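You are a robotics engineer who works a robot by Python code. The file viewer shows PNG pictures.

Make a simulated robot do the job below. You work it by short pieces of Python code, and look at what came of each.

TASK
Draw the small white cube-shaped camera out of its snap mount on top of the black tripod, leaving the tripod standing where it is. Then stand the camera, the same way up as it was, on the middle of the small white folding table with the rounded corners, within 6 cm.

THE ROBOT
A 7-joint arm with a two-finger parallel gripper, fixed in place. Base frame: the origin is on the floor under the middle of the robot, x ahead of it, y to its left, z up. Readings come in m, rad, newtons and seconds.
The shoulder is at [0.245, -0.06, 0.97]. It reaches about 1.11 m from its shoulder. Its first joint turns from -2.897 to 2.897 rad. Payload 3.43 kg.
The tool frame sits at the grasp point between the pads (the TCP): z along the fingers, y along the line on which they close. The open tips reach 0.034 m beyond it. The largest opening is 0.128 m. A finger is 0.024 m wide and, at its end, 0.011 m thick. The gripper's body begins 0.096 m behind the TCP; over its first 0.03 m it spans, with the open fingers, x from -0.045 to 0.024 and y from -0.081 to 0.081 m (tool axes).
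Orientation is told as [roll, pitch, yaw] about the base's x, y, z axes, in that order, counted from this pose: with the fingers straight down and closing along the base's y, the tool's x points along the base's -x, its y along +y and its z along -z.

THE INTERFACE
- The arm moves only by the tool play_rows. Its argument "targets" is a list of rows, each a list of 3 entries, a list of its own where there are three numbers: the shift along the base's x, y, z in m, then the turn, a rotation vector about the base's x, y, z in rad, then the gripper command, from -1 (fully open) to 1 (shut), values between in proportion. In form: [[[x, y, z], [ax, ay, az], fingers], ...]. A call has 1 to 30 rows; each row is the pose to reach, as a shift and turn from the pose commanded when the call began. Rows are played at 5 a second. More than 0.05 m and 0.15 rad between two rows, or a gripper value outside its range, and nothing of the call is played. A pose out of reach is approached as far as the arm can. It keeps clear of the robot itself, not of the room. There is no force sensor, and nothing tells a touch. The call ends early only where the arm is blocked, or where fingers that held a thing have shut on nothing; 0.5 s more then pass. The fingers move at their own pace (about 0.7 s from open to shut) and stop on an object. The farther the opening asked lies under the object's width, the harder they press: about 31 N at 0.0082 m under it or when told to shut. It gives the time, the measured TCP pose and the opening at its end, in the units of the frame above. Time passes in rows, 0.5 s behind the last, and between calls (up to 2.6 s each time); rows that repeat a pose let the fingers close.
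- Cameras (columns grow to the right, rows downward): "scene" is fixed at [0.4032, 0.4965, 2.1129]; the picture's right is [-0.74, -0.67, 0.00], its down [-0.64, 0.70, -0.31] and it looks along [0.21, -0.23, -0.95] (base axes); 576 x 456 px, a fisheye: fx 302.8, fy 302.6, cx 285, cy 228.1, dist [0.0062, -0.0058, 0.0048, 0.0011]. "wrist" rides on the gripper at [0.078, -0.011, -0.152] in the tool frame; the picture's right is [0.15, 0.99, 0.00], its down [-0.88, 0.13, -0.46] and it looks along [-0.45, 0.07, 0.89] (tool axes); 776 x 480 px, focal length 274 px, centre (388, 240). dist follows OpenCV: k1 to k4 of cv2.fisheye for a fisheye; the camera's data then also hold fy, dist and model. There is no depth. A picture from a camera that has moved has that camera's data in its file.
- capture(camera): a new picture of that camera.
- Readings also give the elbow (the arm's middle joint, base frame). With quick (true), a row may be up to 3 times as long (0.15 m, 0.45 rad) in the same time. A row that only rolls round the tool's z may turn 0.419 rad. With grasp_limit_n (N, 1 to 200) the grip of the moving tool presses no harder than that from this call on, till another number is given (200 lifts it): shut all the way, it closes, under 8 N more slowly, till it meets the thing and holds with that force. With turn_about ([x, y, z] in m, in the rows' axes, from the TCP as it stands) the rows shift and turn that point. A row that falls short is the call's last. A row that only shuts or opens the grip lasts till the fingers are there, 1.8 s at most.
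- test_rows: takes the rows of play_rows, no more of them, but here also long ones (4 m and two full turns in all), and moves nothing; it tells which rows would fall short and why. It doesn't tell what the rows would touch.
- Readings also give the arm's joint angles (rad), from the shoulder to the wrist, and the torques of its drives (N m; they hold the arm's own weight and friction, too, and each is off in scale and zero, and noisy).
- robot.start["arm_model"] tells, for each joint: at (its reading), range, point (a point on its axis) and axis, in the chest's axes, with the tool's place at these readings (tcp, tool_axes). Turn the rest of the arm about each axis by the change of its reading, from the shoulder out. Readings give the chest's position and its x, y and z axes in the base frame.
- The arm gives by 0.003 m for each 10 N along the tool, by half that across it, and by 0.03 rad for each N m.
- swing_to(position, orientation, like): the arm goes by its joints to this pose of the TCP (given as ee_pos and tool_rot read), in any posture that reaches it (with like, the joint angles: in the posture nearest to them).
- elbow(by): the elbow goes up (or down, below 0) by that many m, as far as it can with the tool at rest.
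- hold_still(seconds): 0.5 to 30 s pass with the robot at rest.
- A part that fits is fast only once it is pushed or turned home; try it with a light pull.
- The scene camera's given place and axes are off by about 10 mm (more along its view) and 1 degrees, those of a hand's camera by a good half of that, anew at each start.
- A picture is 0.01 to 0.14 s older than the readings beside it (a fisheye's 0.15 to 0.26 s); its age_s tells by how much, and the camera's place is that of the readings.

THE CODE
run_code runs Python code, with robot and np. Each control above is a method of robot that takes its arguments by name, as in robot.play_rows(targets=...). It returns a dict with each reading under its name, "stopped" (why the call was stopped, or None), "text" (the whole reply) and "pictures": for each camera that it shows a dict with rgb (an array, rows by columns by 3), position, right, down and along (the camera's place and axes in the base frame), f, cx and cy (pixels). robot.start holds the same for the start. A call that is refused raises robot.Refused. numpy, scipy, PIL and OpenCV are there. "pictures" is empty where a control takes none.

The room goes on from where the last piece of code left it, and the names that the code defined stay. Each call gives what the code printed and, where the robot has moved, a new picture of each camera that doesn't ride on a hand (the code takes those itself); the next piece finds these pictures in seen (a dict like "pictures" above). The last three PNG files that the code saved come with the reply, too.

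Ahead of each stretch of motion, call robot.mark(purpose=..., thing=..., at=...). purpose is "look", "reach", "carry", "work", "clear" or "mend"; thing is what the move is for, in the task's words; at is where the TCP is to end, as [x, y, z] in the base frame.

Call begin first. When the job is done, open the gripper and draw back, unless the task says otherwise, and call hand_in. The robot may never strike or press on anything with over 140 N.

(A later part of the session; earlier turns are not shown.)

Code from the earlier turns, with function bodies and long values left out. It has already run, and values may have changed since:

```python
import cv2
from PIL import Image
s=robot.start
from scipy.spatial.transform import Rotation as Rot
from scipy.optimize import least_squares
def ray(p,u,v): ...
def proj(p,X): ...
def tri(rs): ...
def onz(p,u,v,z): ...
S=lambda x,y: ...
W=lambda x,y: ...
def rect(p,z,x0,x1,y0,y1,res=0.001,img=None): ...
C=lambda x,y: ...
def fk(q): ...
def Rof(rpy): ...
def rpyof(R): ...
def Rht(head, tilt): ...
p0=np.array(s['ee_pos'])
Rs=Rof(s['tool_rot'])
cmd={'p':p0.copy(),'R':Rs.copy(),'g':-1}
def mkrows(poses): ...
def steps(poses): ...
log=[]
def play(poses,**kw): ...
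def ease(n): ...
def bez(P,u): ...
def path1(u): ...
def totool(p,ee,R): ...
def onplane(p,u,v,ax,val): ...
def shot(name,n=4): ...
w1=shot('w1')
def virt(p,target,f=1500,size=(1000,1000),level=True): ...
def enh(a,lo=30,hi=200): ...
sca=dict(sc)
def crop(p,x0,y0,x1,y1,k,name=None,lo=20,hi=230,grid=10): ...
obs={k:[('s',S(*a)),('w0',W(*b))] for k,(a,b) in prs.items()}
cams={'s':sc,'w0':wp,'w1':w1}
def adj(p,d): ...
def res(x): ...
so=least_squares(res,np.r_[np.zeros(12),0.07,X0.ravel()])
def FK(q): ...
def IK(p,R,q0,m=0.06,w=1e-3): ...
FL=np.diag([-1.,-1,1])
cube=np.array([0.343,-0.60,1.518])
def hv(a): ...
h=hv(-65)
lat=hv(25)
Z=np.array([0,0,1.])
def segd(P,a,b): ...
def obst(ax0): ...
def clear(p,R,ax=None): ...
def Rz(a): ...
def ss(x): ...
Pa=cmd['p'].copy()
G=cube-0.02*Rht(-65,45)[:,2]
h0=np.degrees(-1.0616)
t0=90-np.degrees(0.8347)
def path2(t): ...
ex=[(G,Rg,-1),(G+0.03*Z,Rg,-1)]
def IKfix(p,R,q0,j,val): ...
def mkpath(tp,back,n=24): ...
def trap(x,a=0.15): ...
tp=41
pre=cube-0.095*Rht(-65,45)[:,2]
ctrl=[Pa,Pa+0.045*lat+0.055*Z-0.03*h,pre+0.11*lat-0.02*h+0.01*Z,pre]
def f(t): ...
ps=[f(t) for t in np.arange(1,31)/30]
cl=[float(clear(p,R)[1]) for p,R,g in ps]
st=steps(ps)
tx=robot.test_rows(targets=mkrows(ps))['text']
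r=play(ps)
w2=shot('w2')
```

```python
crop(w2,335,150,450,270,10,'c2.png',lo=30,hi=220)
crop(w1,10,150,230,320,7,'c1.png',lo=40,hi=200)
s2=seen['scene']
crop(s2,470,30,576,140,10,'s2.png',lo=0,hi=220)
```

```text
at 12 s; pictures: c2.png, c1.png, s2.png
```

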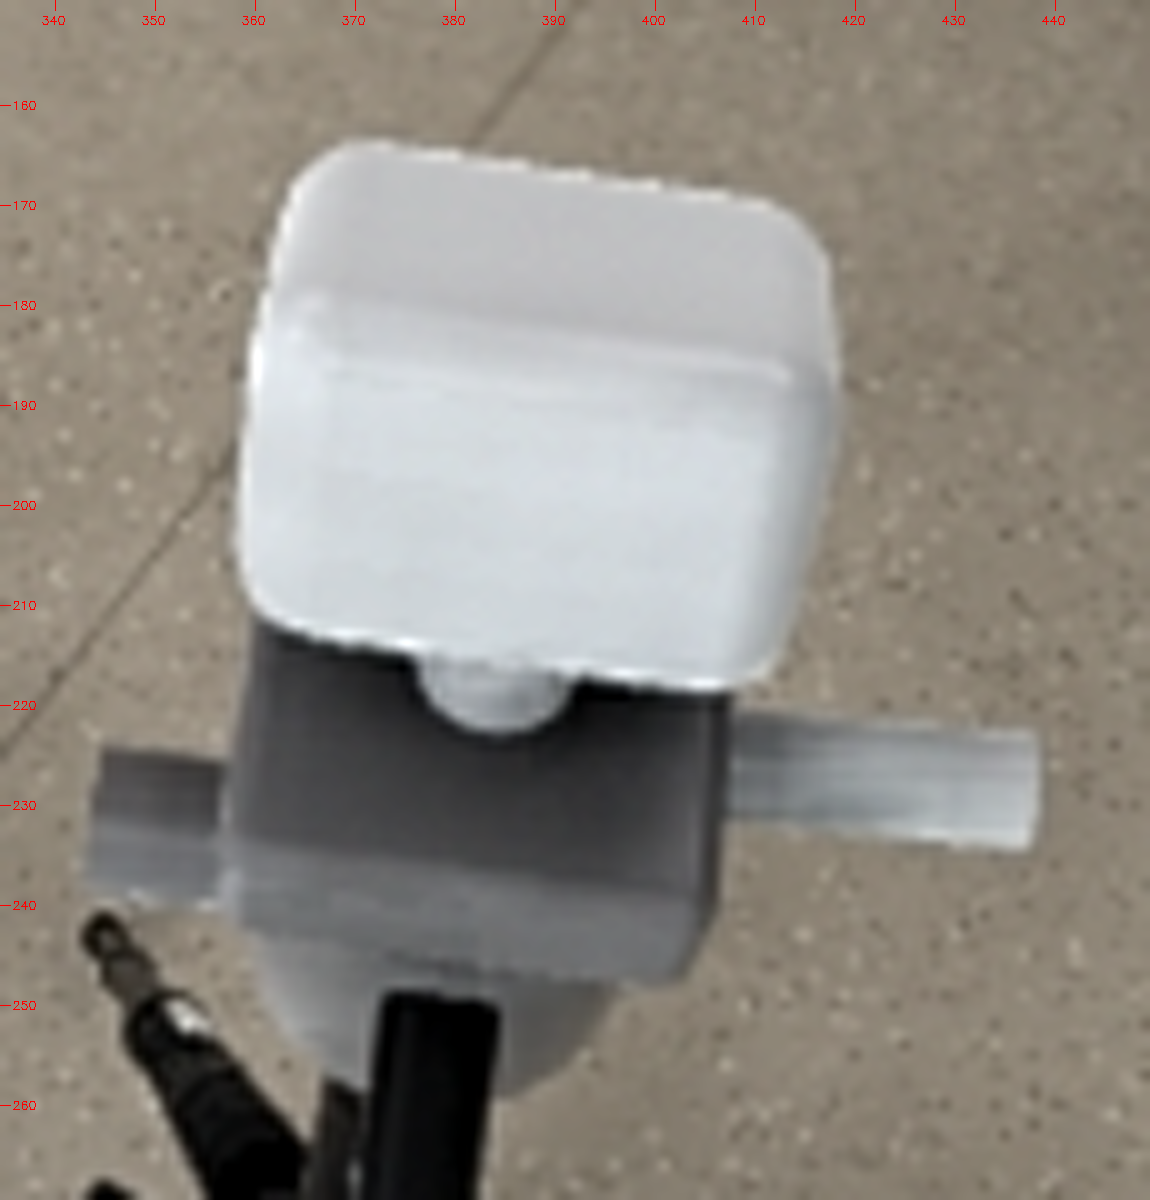

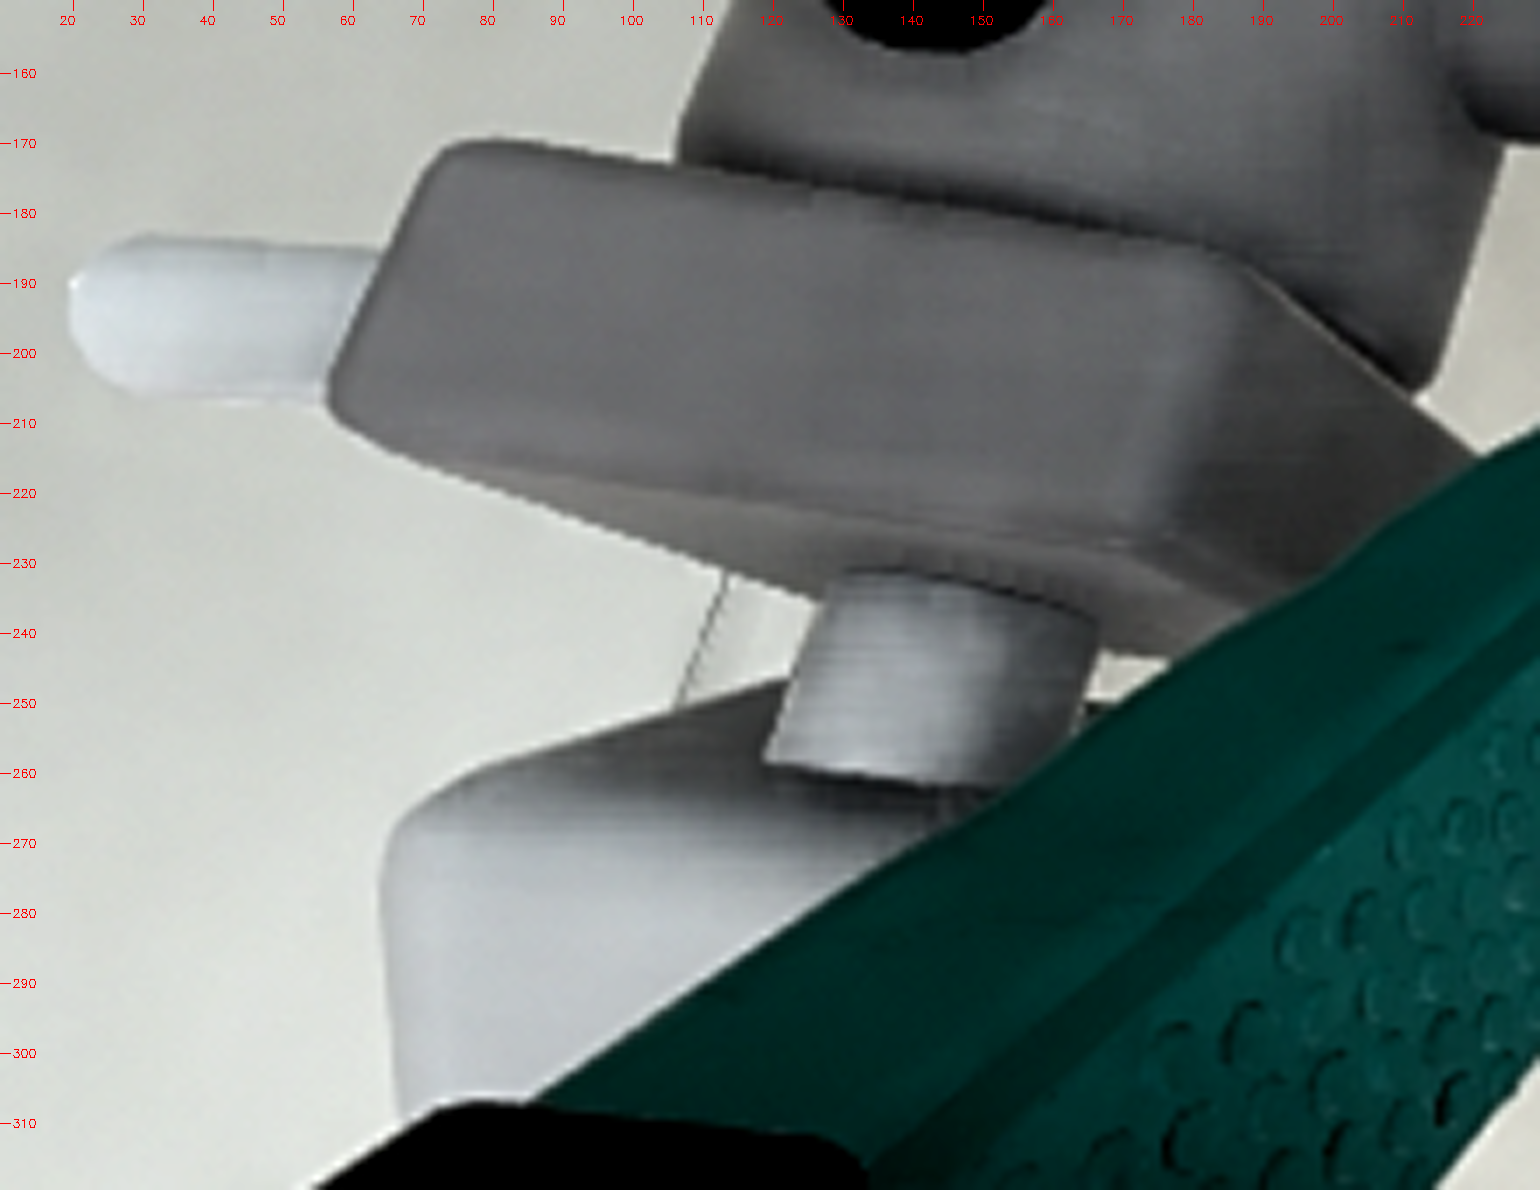

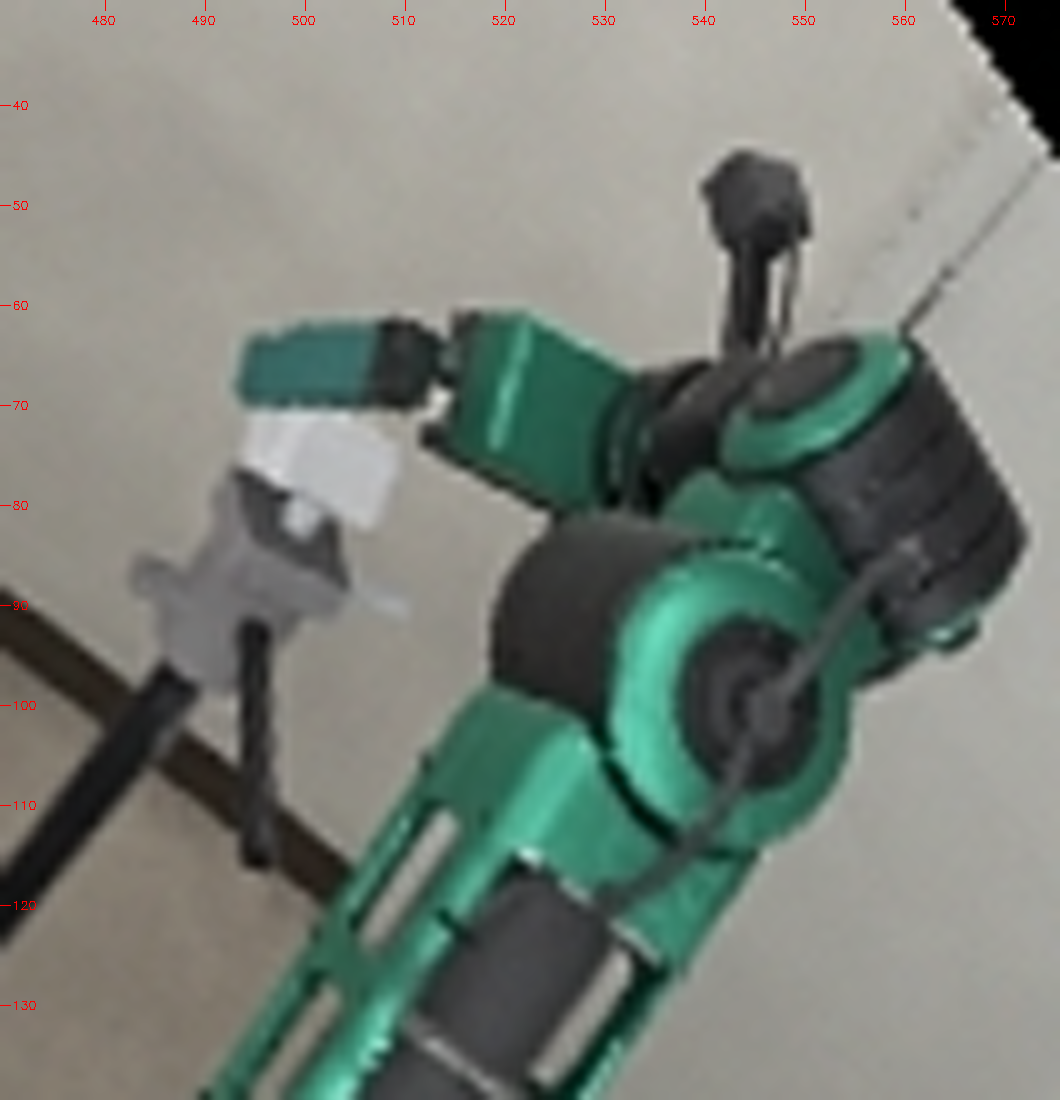

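```python
def CR(x0,y0,k): return lambda x,y:(x0+(x+.5)/k-.5,y0+(y+.5)/k-.5)
A1=CR(10,150,7);A2=CR(335,150,10)
sil={'w2':[A2(*q) for q in [(370,140),(460,151),(600,172),(740,194),(800,217),(829,265),(841,360),(835,460),(815,560),(790,640),(765,677),(720,691),(620,683),(400,653),(310,639),(255,610),(236,540),(240,430),(250,340),(270,260),(290,190),(325,153)]],
 'w1':[A1(*q) for q in [(780,680),(670,711),(560,742),(480,768),(420,803),(390,838),(379,890),(384,980),(397,1100),(1092,701),(1105,702)]],
 's':[C(*q) for q in [(415,220),(390,295),(520,182),(610,232),(685,275),(695,350),(665,425),(590,437),(430,350)]]}
silp={'w2':[A2(*q) for q in [(252,650),(238,740),(735,705),(722,860),(712,920),(660,983),(240,922)]],
 'w1':[A1(*q) for q in [(500,137),(650,160),(440,150),(400,220),(345,345),(327,400),(400,461),(600,530),(790,595),(1120,655),(1160,659),(1440,423),(1470,447),(1000,210),(1330,338)]]}
def sdf(P,c,R,hs,rr):
    q=np.abs((P-c)@R)-(hs-rr);return np.linalg.norm(np.maximum(q,0),axis=-1)+np.minimum(q.max(-1),0)-rr
def silres(p,uvs,c,R,hs,rr):
    D=np.array([ray(p,*uv)[1] for uv in uvs]);o=p['position'];t0=D@(c-o)
    T=t0[:,None]+np.linspace(-.05,.05,201)
    return sdf(o+T[...,None]*D[:,None],c,R,hs,rr).min(1)/t0*p['f']
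def Rb(hd,pt,ro=0): return Rot.from_euler('xyz',[ro,pt,hd]).as_matrix()
obs['tc1'].append(('w2',W(431,404)));obs['tc2'].append(('w2',W(174,243)));obs['dc'].append(('w2',W(102,195)));obs['obj'].append(('w2',W(81,522)))
obs['footA'].append(('w2',A2(102,930)))
obs['door']=[('s',S(1517,367)),('w2',W(1056,297))]
obs['lever']=[('w1',A1(145,316)),('w2',A2(1037,790))]
obs['knob']=[('w1',W(512,320)),('w2',A2(93,818))]
for k in ('stub','hroot','plc','plc2'):obs.pop(k,None)
cams['w2']=w2
keys=list(obs)
X0=np.array([tri([ray(cams[c],*uv) for c,uv in obs[k]])[0] for k in keys])
def res(x,show=False):
    cs={k:adj(v,x[:6] if k=='s' else x[6:12]) for k,v in cams.items()}
    hw=x[12];b=x[13:23];pl=x[23:31]
    o=[x[:3]/np.array([.007,.007,.012]),x[3:6]/0.012,x[6:9]/0.004,x[9:12]/0.007]
    for k,X in zip(keys,x[31:].reshape(-1,3)):
        for c,uv in obs[k]:
            o.append((proj(cs[c],X)-uv)/(0.6 if c=='s' else 0.9))
            if show:print(k,c,o[-1].round(1),end='; ')
        if k.startswith('foot'): o.append([(X[2]-0.015)/0.012])
    for q,xx,sy in [((586,376),.012,-1),((587,440),-.012,-1),((980,431),.012,1),((962,488),-.012,1)]:
        o.append((proj(cs['w0'],p0+Rs@[xx,sy*hw,0.034])-W(*q))/1.0)
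    o.append((proj(cs['s'],p0+[0,-hw-0.004,-0.034])-S(1070,357))/0.8)
    o.append((proj(cs['s'],p0+[0,hw+0.004,-0.034])-S(1004,420))/0.8)
    for c in sil:
        o.append(silres(cs[c],sil[c],b[:3],Rb(*b[3:6]),b[6:9],b[9])/0.4)
        if show:print('\n',c,o[-1].round(1))
    for c in silp:o.append(silres(cs[c],silp[c],pl[:3],Rb(pl[3],0),pl[4:7],pl[7])/0.6)
    o.append([b[5]/0.02])
    return np.concatenate(o)
x0=np.r_[so.x[:13],cube,-1.134,0.5,0,0.02,0.025,0.02,0.006,0.338,-0.59,1.475,-1.134,0.03,0.024,0.011,0.003,X0.ravel()]
so2=least_squares(res,x0,x_scale='jac',loss='soft_l1',max_nfev=40)
x=so2.x;sd=np.sqrt(np.diag(np.linalg.inv(so2.jac.T@so2.jac)));res(x,True)
print(x[:13],so2.cost);print('cube',x[13:23],sd[13:23],np.degrees(x[16:19]));print('plate',x[23:31],np.degrees(x[26]))
for k,X,e in zip(keys,x[31:].reshape(-1,3),sd[31:].reshape(-1,3)):print(k,X,e)
```

```text
tag s [0.1 0.3]; tag w0 [-0.1  0.2]; m1 s [0.1 0. ]; m1 w0 [0. 0.]; m2 s [-0.3 -0.2]; m2 w0 [ 0.  -0.2]; m3 s [0.2 0.2]; m3 w0 [-0.   0.2]; tag2 s [0.1 0.5]; tag2 w0 [-0.2  0.3]; footA s [-0.1 -0.6]; footA w0 [0.1 0.2]; footA w2 [0.8 0.7]; footB s [-0.7 -0.4]; footB w0 [ 0.  -0.5]; tc1 s [0.  0.5]; tc1 w1 [-0.3  0.1]; tc1 w2 [-0.5  0.1]; tc2 s [ 0.  -0.7]; tc2 w1 [ 0.  -0.4]; tc2 w2 [-0.  0.]; dc s [0.1 1.4]; dc w1 [-0.1 -0.1]; dc w2 [-0.2 -0.6]; rock s [ 0.  -0.5]; rock w1 [ 0.  -0.4]; obj s [0.2 0.2]; obj w0 [ 0.3 -0.2]; obj w2 [-0.2 -0.6]; plate s [0.1 0.1]; plate w0 [-0.1  0.1]; door s [-0.3 -0.2]; door w2 [0.3 0.2]; lever w1 [0.2 0.2]; lever w2 [0.4 0.8]; knob w1 [0.2 0.1]; knob w2 [0.4 0.3]; 
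 w2 [ 0.   0.3  0.2 -0.1 -0.1 -0.2  0.2 -0.2  0.8  0.1  1.1 -0.2  0.1  0.1
 -0.3  0.6 -0.4  0.7  0.1 -0.2 -0.3 -0.2]

 w1 [-0.2 -0.   0.1 -0.3 -0.1  0.  -0.2  0.1 -0.4 -0.1  0.1]

 s [-0.1 -0.3  0.4 -0.2 -0.1 -0.4 -0.4  0.1 -0.2]
[ 0.0083  0.0008  0.013   0.0048 -0.0068  0.003  -0.001  -0.0008  0.0202
  0.0027 -0.0073  0.0028  0.0647] 18.61795820571252
cube [ 0.3497 -0.6131  1.51   -1.1315  0.4787 -0.0036  0.0201  0.026   0.0184
  0.0087] [0.0005 0.001  0.0009 0.0152 0.0179 0.013  0.0005 0.0002 0.0003 0.0006] [-64.8318  27.4302  -0.2043]
plate [ 0.344  -0.6019  1.4716 -1.1302  0.024   0.0246  0.0111  0.0033] -64.75410556369535
tag [ 1.0475 -0.1049  0.7207] [0.0056 0.0025 0.0095]
m1 [ 0.7441 -0.14    0.7213] [0.0025 0.002  0.0094]
m2 [0.7395 0.0113 0.7145] [0.0023 0.0023 0.0077]
m3 [0.7407 0.2321 0.7171] [0.0024 0.0034 0.0061]
tag2 [ 1.1267 -0.3289  0.6882] [0.0087 0.0048 0.0135]
footA [ 0.7154 -0.9909  0.016 ] [0.0033 0.007  0.0109]
footB [ 0.4253 -0.3657  0.0117] [0.0036 0.0041 0.0113]
tc1 [ 1.089  -0.6549  0.6865] [0.0063 0.0033 0.0087]
tc2 [ 1.778  -0.6538  0.6915] [0.0117 0.0035 0.0089]
dc [ 1.9251 -0.6529  0.7365] [0.0131 0.0038 0.0086]
rock [ 2.0183 -0.4799  0.7688] [0.0134 0.0035 0.0088]
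obj [ 1.3594 -0.1745  0.7238] [0.007  0.0023 0.0072]
plate [1.4858 0.1686 0.5459] [0.0093 0.0042 0.0105]
door [-0.056  -2.4256  0.0958] [0.0181 0.1033 0.0805]
lever [ 0.2908 -0.6269  1.4708] [0.0008 0.0016 0.0011]
knob [ 0.3826 -0.584   1.4294] [0.0007 0.0017 0.0014]
at 12 s; pictures: none, as the robot has not moved
```

```python
def mkres(fsig=1e-5):
  def res(x,show=False):
    cs={k:adj(v,x[:6] if k=='s' else x[6:12]) for k,v in cams.items()}
    for k in cs:
        if k!='s':cs[k]['f']=cams[k]['f']*(1+x[31])
    fw=x[12];b=x[13:23];pl=x[23:31];zt=x[32];hw=0.064
    o=[x[:3]/np.array([.008,.008,.02]),x[3:6]/0.012,x[6:9]/np.array([.005,.005,.012]),x[9:12]/0.008,[x[31]/fsig,(fw-0.0115)/0.001]]
    for k,X in zip(keys,x[33:].reshape(-1,3)):
        for c,uv in obs[k]:
            o.append((proj(cs[c],X)-uv)/(0.5 if c=='s' else 0.8))
            if show:print(k,c,o[-1].round(1),end='; ')
        if k.startswith('foot'): o.append([(X[2]-0.015)/0.012])
        if k in('tag','m1','m2','m3') or k.startswith('T'):o.append([(X[2]-zt)/0.002])
    for q,xx,sy in [((586,376),1,-1),((587,440),-1,-1),((980,431),1,1),((962,488),-1,1)]:
        o.append((proj(cs['w0'],p0+Rs@[xx*fw,sy*hw,0.034])-W(*q))/1.0)
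        if show:print('fing',o[-1].round(1))
    o.append((proj(cs['s'],p0+[0,-hw-0.004,-0.034])-S(1070,357))/0.8)
    o.append((proj(cs['s'],p0+[0,hw+0.004,-0.034])-S(1004,420))/0.8)
    for c in sil:
        o.append(silres(cs[c],sil[c],b[:3],Rb(*b[3:6]),b[6:9],b[9])/0.3)
    for c in silp:o.append(silres(cs[c],silp[c],pl[:3],Rb(pl[3],0),pl[4:7],pl[7])/0.6)
    o.append([b[5]/0.02])
    return np.concatenate(o)
  return res
for fs in (0.03,1e-5):
    rs=mkres(fs);x0=np.r_[so2.x[:12],0.011,so2.x[13:31],0,0.72,so2.x[31:]]
    so3=least_squares(rs,x0,x_scale='jac',max_nfev=30);x=so3.x;sd=np.sqrt(np.diag(np.linalg.inv(so3.jac.T@so3.jac)))
    print(x[:13],so3.cost,'f',x[31],'table',x[32],sd[32]);print('cube',x[13:23],sd[13:23],np.degrees(x[16:19]));print('plate',x[23:31],np.degrees(x[26]))
cal=x[6:12].copy();cals=x[:6].copy();bx=x[13:23].copy()
cube=bx[:3].copy()
for tilt in (44,45,46,47,48):
    Rg=Rht(-65,tilt)@FL
    for back in (0.012,0.018):
        G=cube-back*Rg[:,2]+0.002*Rg[:,0]
        print(tilt,back,robot.test_rows(targets=mkrows([(G,Rg,-1),(G+0.02*Z,Rg,-1),(G+0.03*Z,Rg,-1),(G+0.04*Z,Rg,-1)]))['text'][:150])
```

```text
[ 0.0076 -0.0002  0.0157  0.0052 -0.006   0.0038 -0.0013 -0.002   0.0229
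  0.0006 -0.0073  0.0035  0.0109] 15.528380285300306 f -0.006063051513090754 table 0.7203281188147114 0.005009221958331156
cube [ 0.3504 -0.6141  1.5087 -1.1336  0.476  -0.0043  0.0199  0.0261  0.0185
  0.0086] [0.0003 0.0006 0.0006 0.0114 0.0133 0.0105 0.0003 0.0001 0.0003 0.0004] [-64.9508  27.2753  -0.2461]
plate [ 0.3448 -0.603   1.4702 -1.1332  0.0245  0.0247  0.0112  0.0041] -64.93000137373308
[ 0.009   0.0007  0.0142  0.0047 -0.007   0.0023 -0.0012 -0.0015  0.0219
  0.0028 -0.0073  0.0029  0.0109] 17.08741702184292 f -5.061359169266019e-08 table 0.7166397096562385 0.004604447541568025
cube [ 0.3504 -0.614   1.5089 -1.1325  0.4782 -0.0045  0.02    0.026   0.0184
  0.0086] [0.0003 0.0006 0.0005 0.0113 0.0131 0.0103 0.0003 0.0001 0.0003 0.0004] [-64.8901  27.3963  -0.2572]
plate [ 0.3447 -0.603   1.4705 -1.1353  0.024   0.0246  0.0111  0.0033] -65.04914598504112
44 0.012 every row is in reach
44 0.018 every row is in reach
45 0.012 every row is in reach
45 0.018 every row is in reach
46 0.012 every row is in reach
46 0.018 every row is in reach
47 0.012 would fall short: row 4 (row 4: the arm is stretched; short by 0.004 m and 0.0 rad; no clear posture reaches the last pose from here; it does with the
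47 0.018 would fall short: row 4 (row 4: joint 7 at its end (1 is at the shoulder); short by 0.007 m and 0.0 rad; no clear posture reaches the last pose from h
48 0.012 would fall short: row 4 (row 4: the arm is stretched; short by 0.009 m and 0.0 rad; no clear posture reaches the last pose from here; it does with the
48 0.018 would fall short: row 4 (row 4: the arm is stretched; short by 0.012 m and 0.0 rad; no clear posture reaches the last pose from here; it does with the
at 12 s; pictures: scene
```

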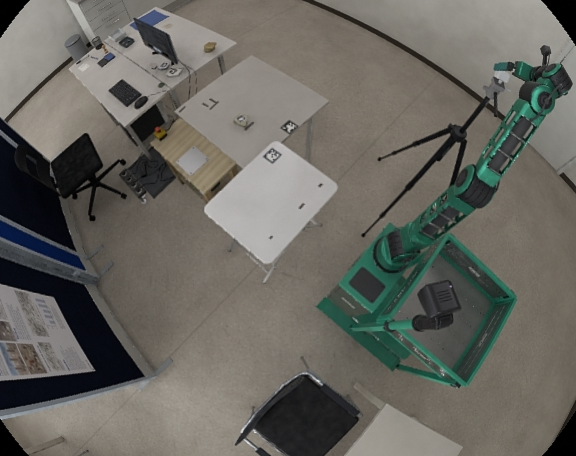

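```python
Rg=Rht(-65,46)@FL
G=cube-0.018*Rg[:,2]+0.003*Rg[:,0]
def line(p,R,g,n,g0=None):
    a,Ra,ga=cmd['p'].copy(),cmd['R'].copy(),cmd['g'] if g0 is None else g0
    rv=Rot.from_matrix(R@Ra.T).as_rotvec()
    return [(a+(np.array(p)-a)*u,Rot.from_rotvec(rv*u).as_matrix()@Ra,ga+(g-ga)*u) for u in ease(n)]
robot.mark(purpose='reach',thing='small white cube-shaped camera',at=G.tolist())
r=play(line(G,Rg,-0.2,8));r3=r;w3=shot('w3')
def outline(p,c,R,hs,rr):
    dirs=np.random.RandomState(0).randn(3000,3);dirs/=np.linalg.norm(dirs,axis=1)[:,None]
    P=c+(np.sign(dirs)*(hs-rr)+rr*dirs)@R.T
    uv=np.array([proj(p,X) for X in P],np.float32);return cv2.convexHull(uv)[:,0]
def over(p,box,k,name,polys,**kw):
    im=crop(p,*box,k,**kw)
    for uv in polys: cv2.polylines(im,[((uv-np.array(box[:2])+.5)*k).astype(np.int32)],True,(255,0,0),1)
    Image.fromarray(im).save(name)
over(w3,(310,140,480,310),7,'c3.png',[outline(adj(w3,cal),cube,Rb(*bx[3:6]),bx[6:9],bx[9])])
```

```text
time_s: 14.5
ee_pos: [0.345, -0.6049, 1.5247]
tool_rot: [0.002, 0.763, 2.007]
grip_width: 0.0758
joint angles: [1.995, 0.185, 0.752, 0.684, 0.29, 1.559, 2.69]
joint torques: [0.66, -13.81, 2.67, -8.23, -0.5, -0.86, -0.01]
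elbow: [0.2262, -0.1749, 1.4114]
joints allow a turn about the tool's z of: [0.873, -3.142]
chest position: [0.2588, 0.0003, 0.9677]
chest axes: [[0.9999, 0.0, -0.0136], [0.0, 1.0, 0.0001], [0.0136, -0.0001, 0.9999]]
cmd [ 0.346  -0.6047  1.5239] [0.     0.7679 2.0071]
at 15 s; pictures: scene, w3.png, c3.png
```

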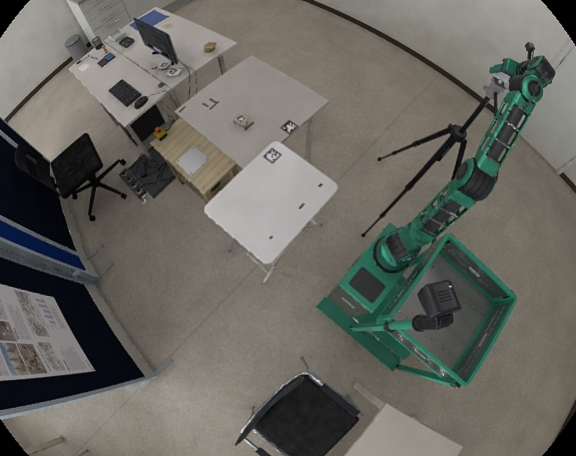

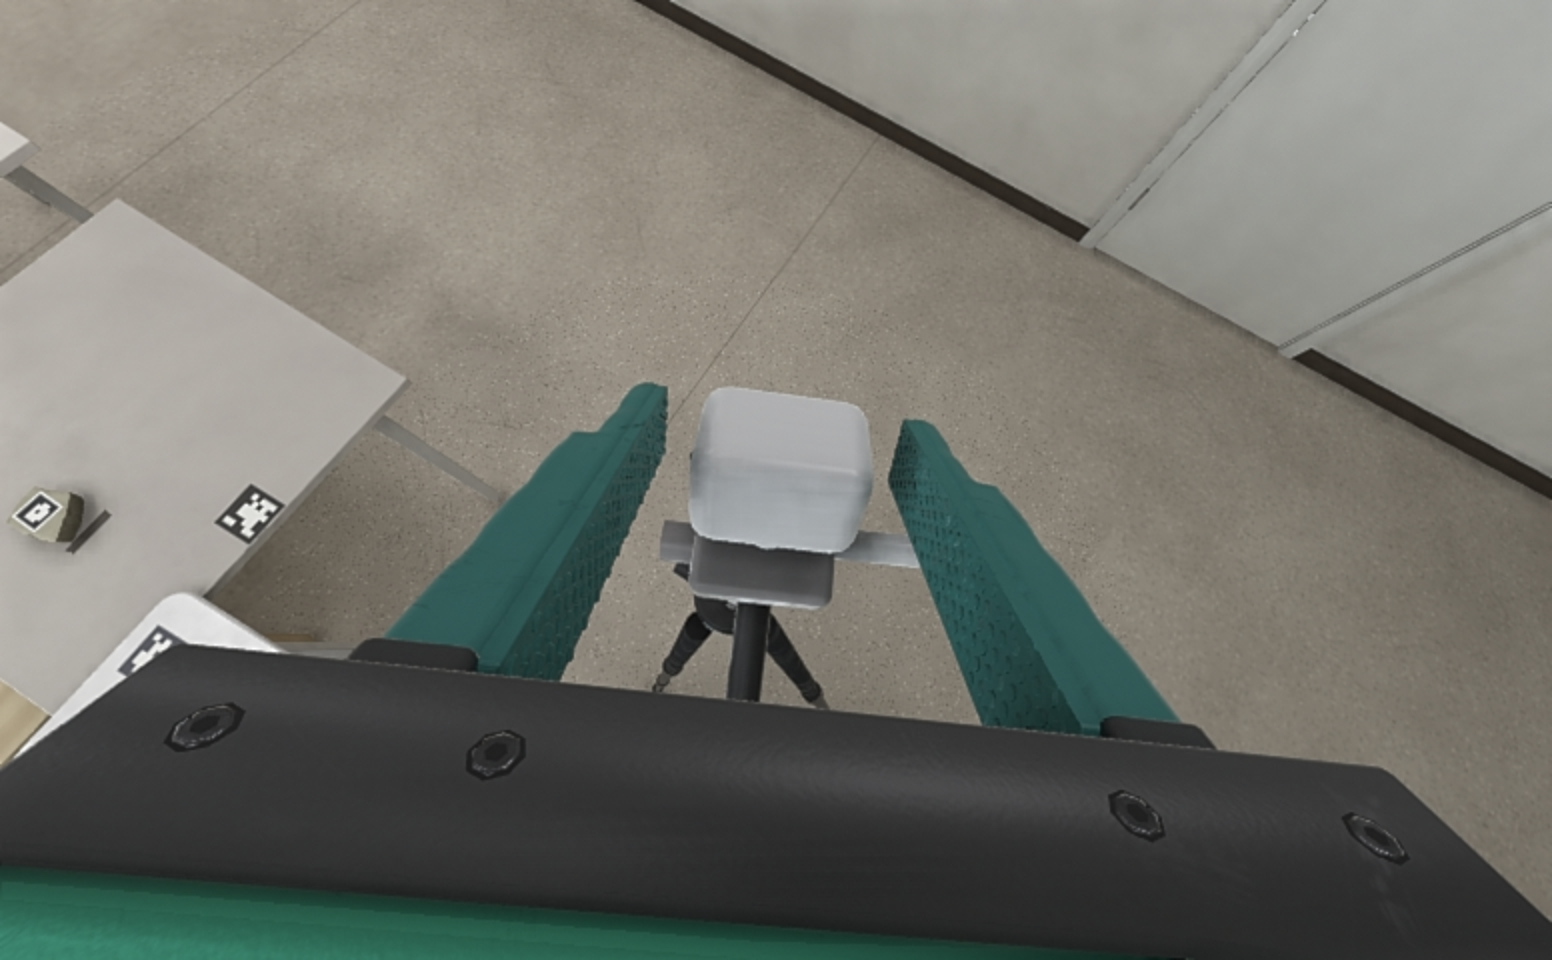

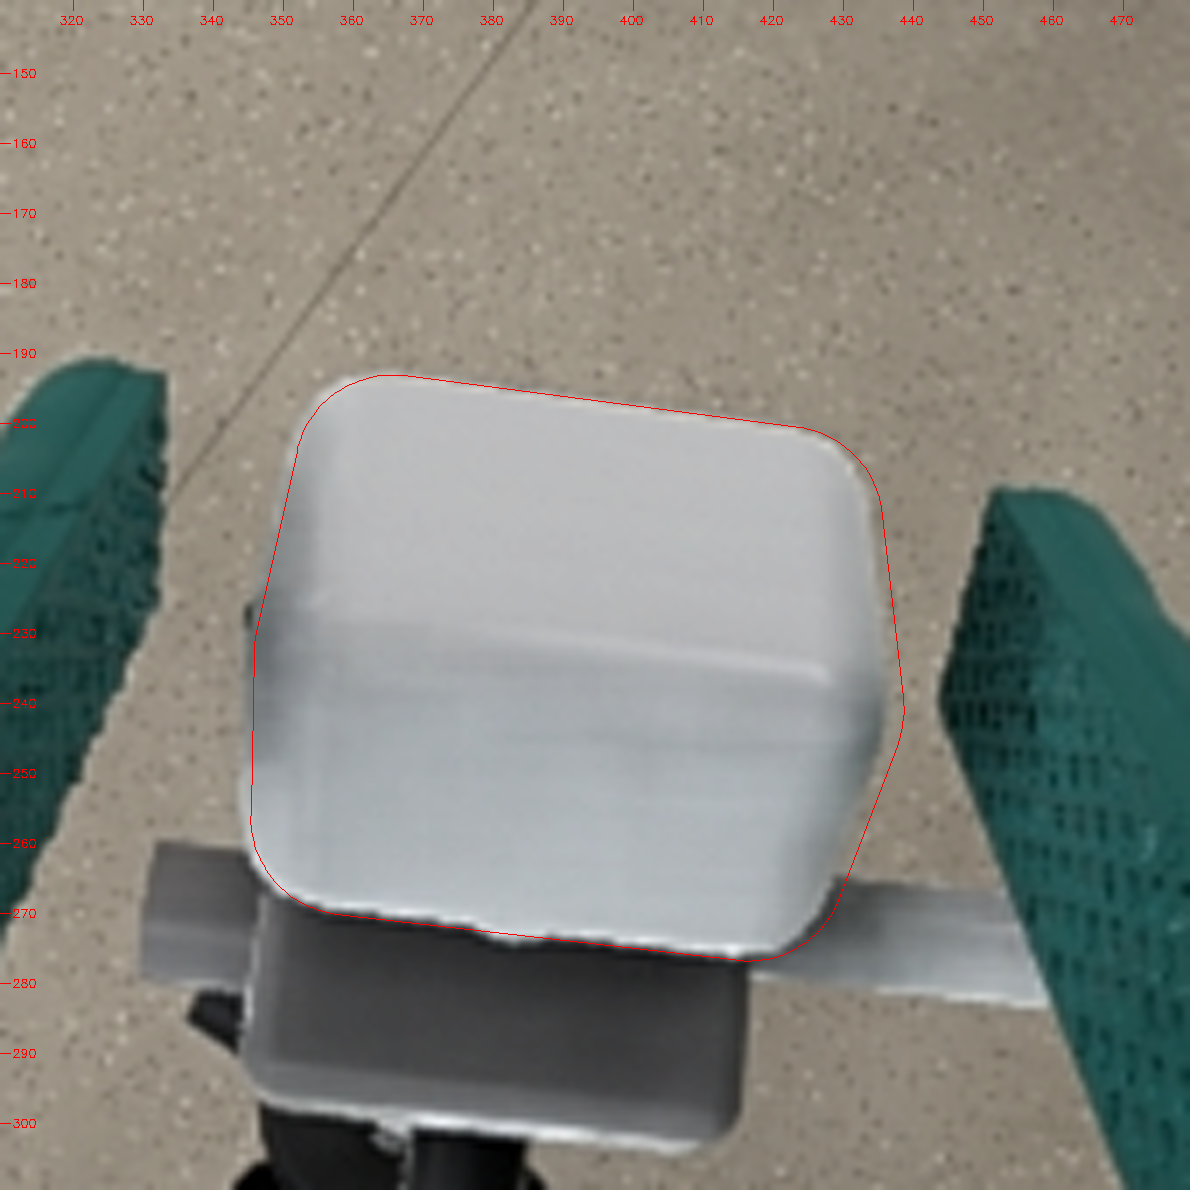

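```python
robot.mark(purpose='reach',thing='small white cube-shaped camera',at=G.tolist())
r=play([(G,Rg,1)]);r4=r;w4=shot('w4');s4=robot.capture(camera='scene')['pictures']['scene']
if 0.045<r['grip_width']<0.056:
    robot.mark(purpose='work',thing='small white cube-shaped camera out of its snap mount',at=(G+0.025*Z).tolist())
    r=play(line(G+0.025*Z,Rg,1,7));r5=r;w5=shot('w5')
    s5=robot.capture(camera='scene')['pictures']['scene']
    Image.fromarray(np.hstack([crop(s4,350,40,560,250,4,grid=20),crop(s5,350,40,560,250,4,grid=20)])).save('s5.png')
    Image.fromarray(np.hstack([crop(w4,300,170,480,360,5),crop(w5,300,170,480,360,5)])).save('c5.png')
```

```text
time_s: 15.6
ee_pos: [0.345, -0.6048, 1.5252]
tool_rot: [0.004, 0.763, 2.009]
grip_width: 0.0511
joint angles: [1.991, 0.187, 0.749, 0.682, 0.288, 1.56, 2.69]
joint torques: [0.66, -13.67, 2.87, -7.46, -0.47, -0.59, -0.11]
elbow: [0.2224, -0.1746, 1.4133]
joints allow a turn about the tool's z of: [0.873, -3.142]
chest position: [0.2588, 0.0003, 0.9677]
chest axes: [[0.9999, 0.0, -0.0136], [0.0, 1.0, 0.0001], [0.0136, -0.0001, 0.9999]]
cmd [ 0.346  -0.6047  1.5239] [0.     0.7679 2.0071]
time_s: 18.0
ee_pos: [0.3435, -0.6037, 1.5497]
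tool_rot: [0.004, 0.764, 2.011]
grip_width: 0.0515
joint angles: [1.686, 0.284, 0.414, 0.4, 0.208, 1.728, 2.754]
joint torques: [0.05, -16.55, 2.35, -6.08, -0.39, -1.18, 0.0]
elbow: [0.2426, -0.2236, 1.3959]
joints allow a turn about the tool's z of: [0.524, -2.618]
chest position: [0.2588, 0.0004, 0.9677]
chest axes: [[0.9999, 0.0, -0.0136], [0.0, 1.0, 0.0], [0.0136, 0.0, 0.9999]]
cmd [ 0.346  -0.6047  1.5489] [0.     0.7679 2.0071]
at 18 s; pictures: scene, w5.png, s5.png, c5.png
```

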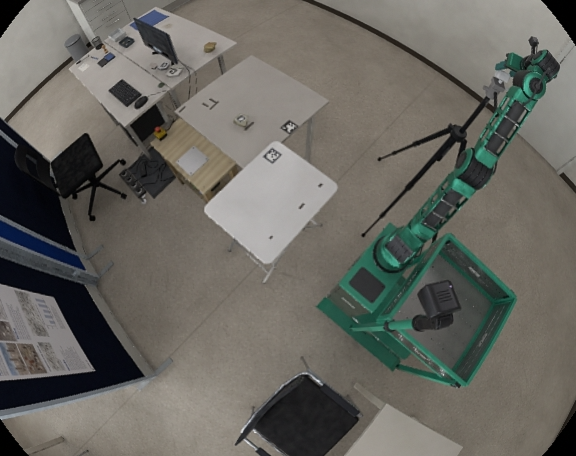

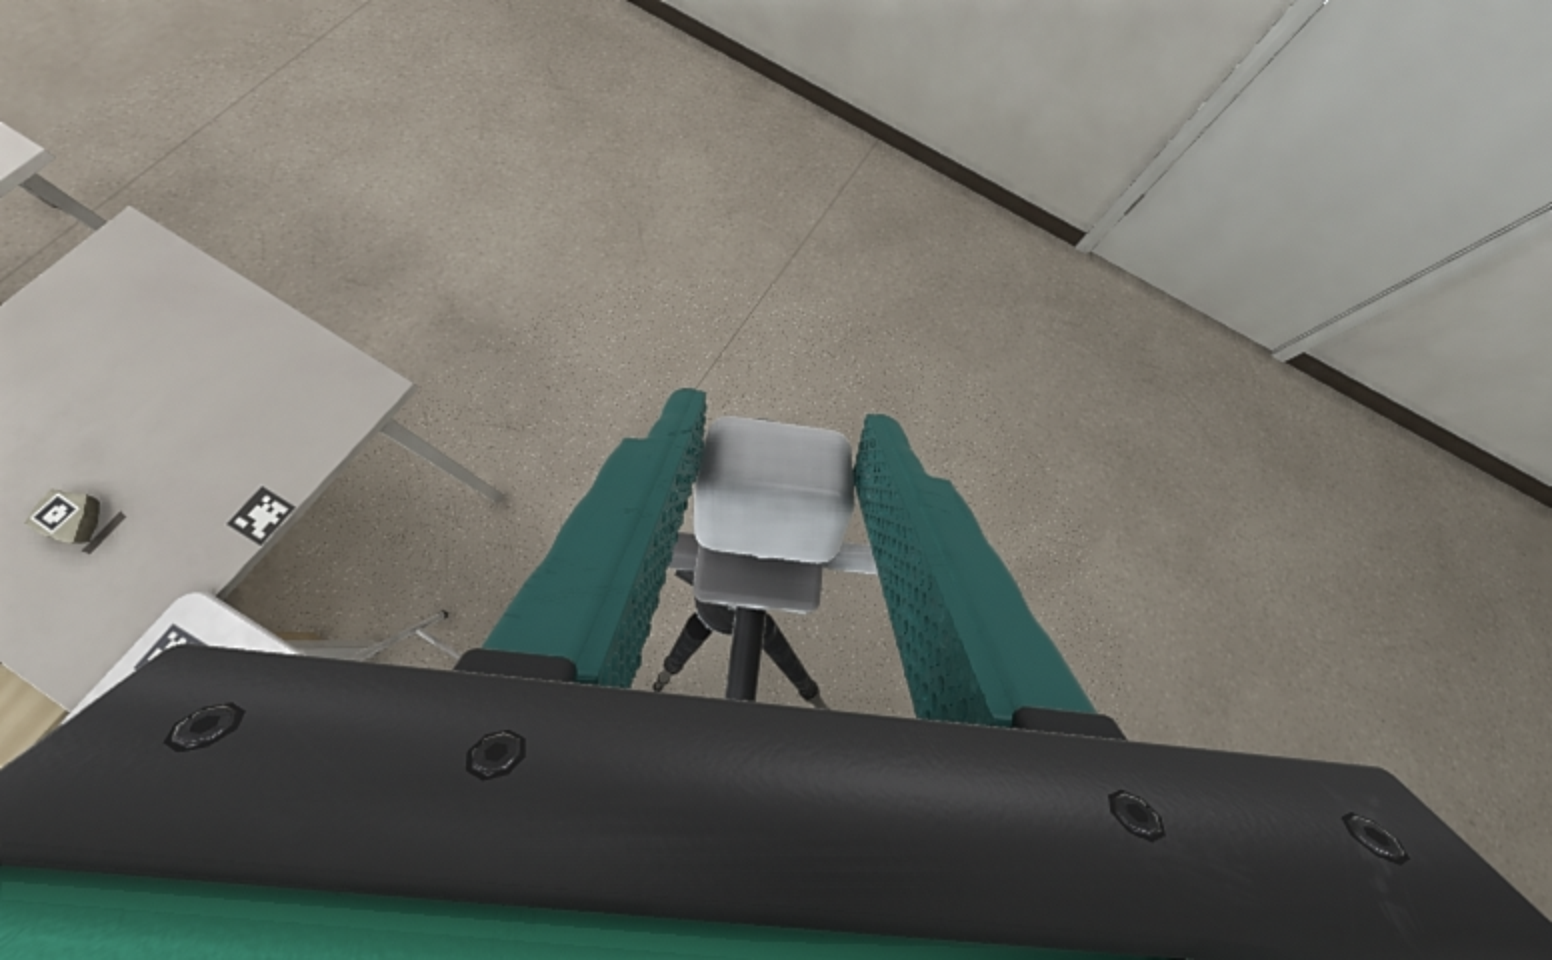

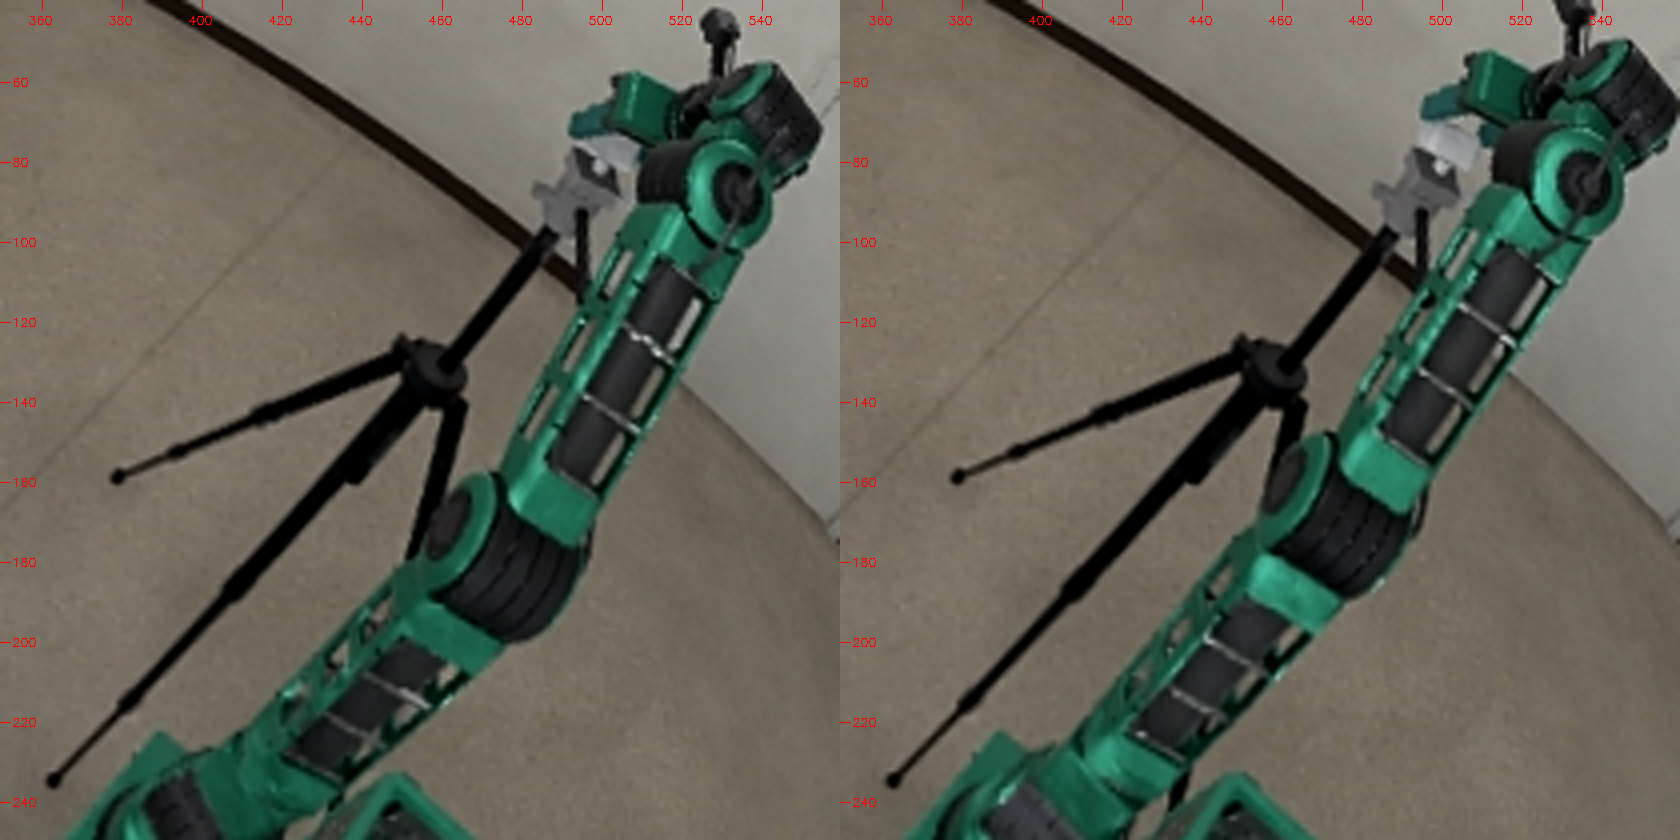

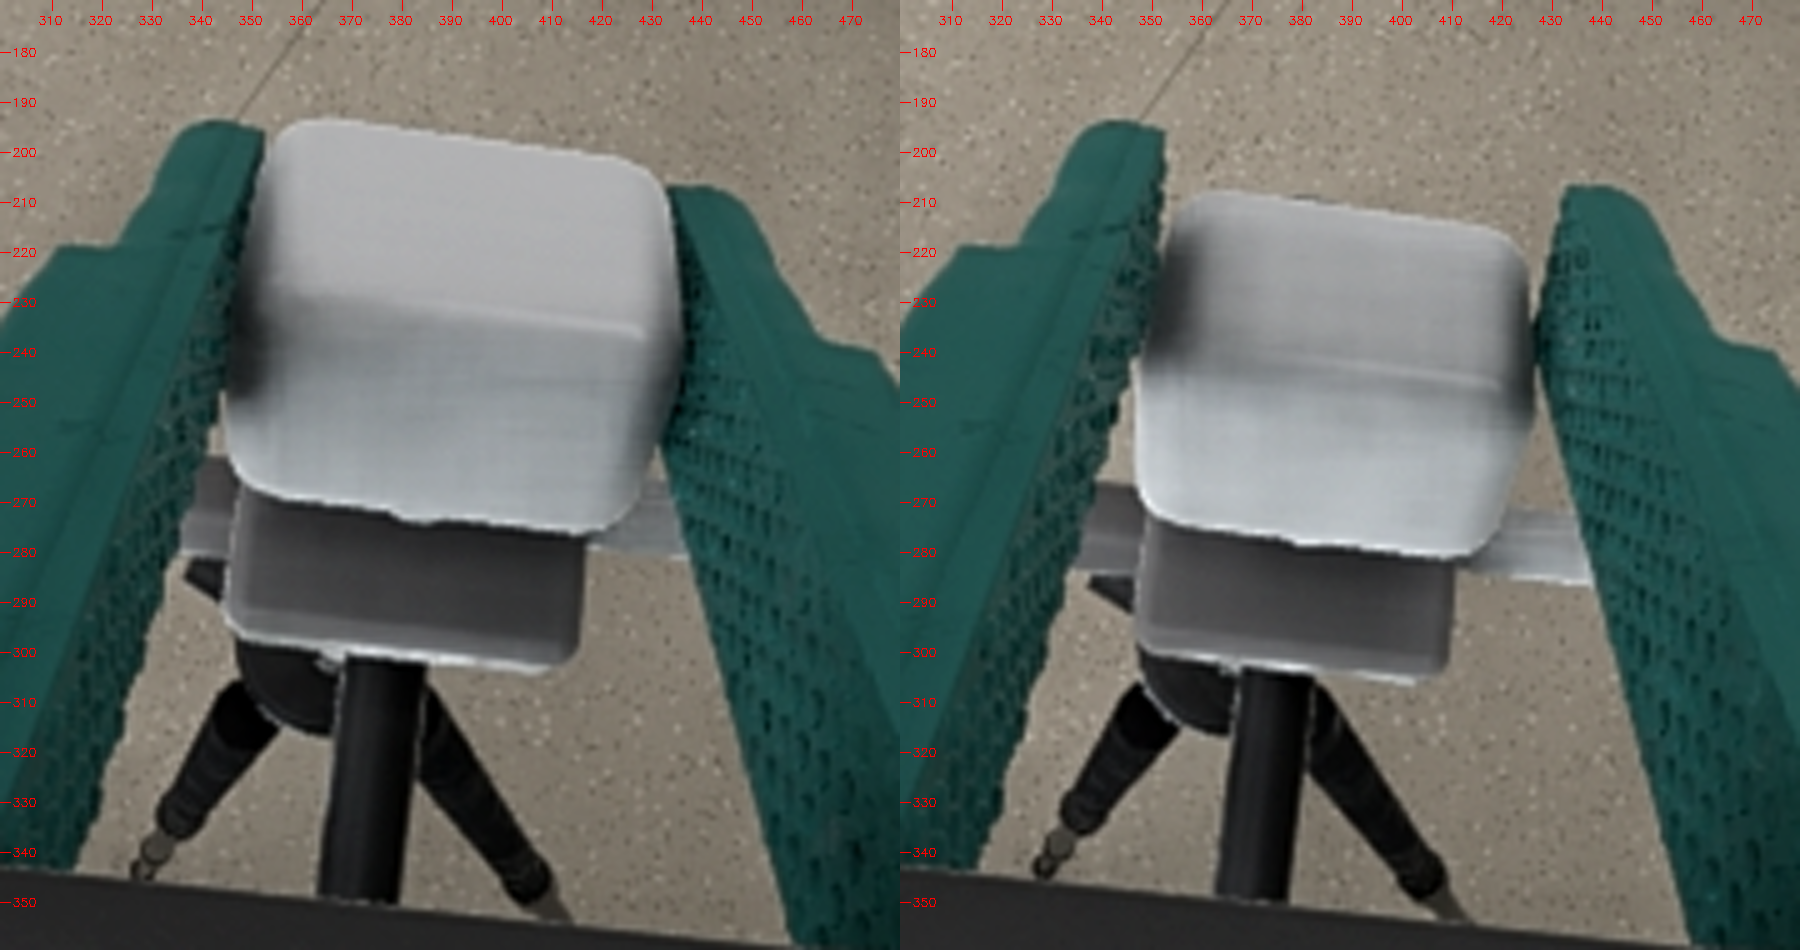

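```python
plx=x[23:31].copy()
for nm,w in(('c4.png',w4),('c5.png',w5)):
    over(w,(320,180,460,320),8,nm,[outline(adj(w,cal),cube,Rb(*bx[3:6]),bx[6:9],bx[9]),outline(adj(w,cal),plx[:3],Rb(plx[3],0),plx[4:7],plx[7])])
def savg(n=6):
    L=[robot.capture(camera='scene')['pictures']['scene'] for i in range(n)]
    p=dict(L[-1]);p['rgb']=np.mean([a['rgb'].astype(float) for a in L],0).round().astype(np.uint8);return p
s5=savg()
Image.fromarray(np.hstack([crop(sca,475,55,525,110,18),crop(s5,475,55,525,110,18)])).save('s5.png')
def jac(q):
    p,R,_=FK(q);J=np.zeros((6,7))
    for i in range(7):
        d=np.zeros(7);d[i]=1e-5;a,b,_=FK(q+d);J[:3,i]=(a-p)/1e-5;J[3:,i]=Rot.from_matrix(b@R.T).as_rotvec()/1e-5
    return J
print(jac(np.array(r5['joint angles']))[:3])
for a in [s]+log: print(a['joint angles'],a['joint torques'])
print(robot.capture(camera='wrist').keys())
```

```text
[[-0.5436 -0.0744  0.3595  0.0816 -0.0447  0.0144  0.    ]
 [-0.0794 -0.5813  0.095  -0.1417 -0.0068  0.1923 -0.    ]
 [ 0.0072 -0.53    0.0348 -0.3851 -0.0121 -0.1606  0.    ]]
[0.208, 0.019, -0.023, 1.449, 0.021, 1.66, -0.253] [-0.2, -13.53, 1.56, -11.16, -0.14, 0.05, -0.08]
[2.436, 0.218, 1.911, 0.942, 1.344, 1.025, -1.08] [0.1, -5.13, 3.65, -7.62, -1.55, -0.38, -0.06]
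[2.297, 0.143, 1.035, 0.574, 0.33, 1.648, 2.635] [0.25, -9.12, 2.59, -6.76, -0.72, -0.79, -0.02]
[1.995, 0.185, 0.752, 0.684, 0.29, 1.559, 2.69] [0.66, -13.81, 2.67, -8.23, -0.5, -0.86, -0.01]
[1.991, 0.187, 0.749, 0.682, 0.288, 1.56, 2.69] [0.66, -13.67, 2.87, -7.46, -0.47, -0.59, -0.11]
[1.686, 0.284, 0.414, 0.4, 0.208, 1.728, 2.754] [0.05, -16.55, 2.35, -6.08, -0.39, -1.18, 0.0]
dict_keys(['stopped', 'text', 'taken', 'pictures'])
at 18 s; pictures: c4.png, c5.png, s5.png
```

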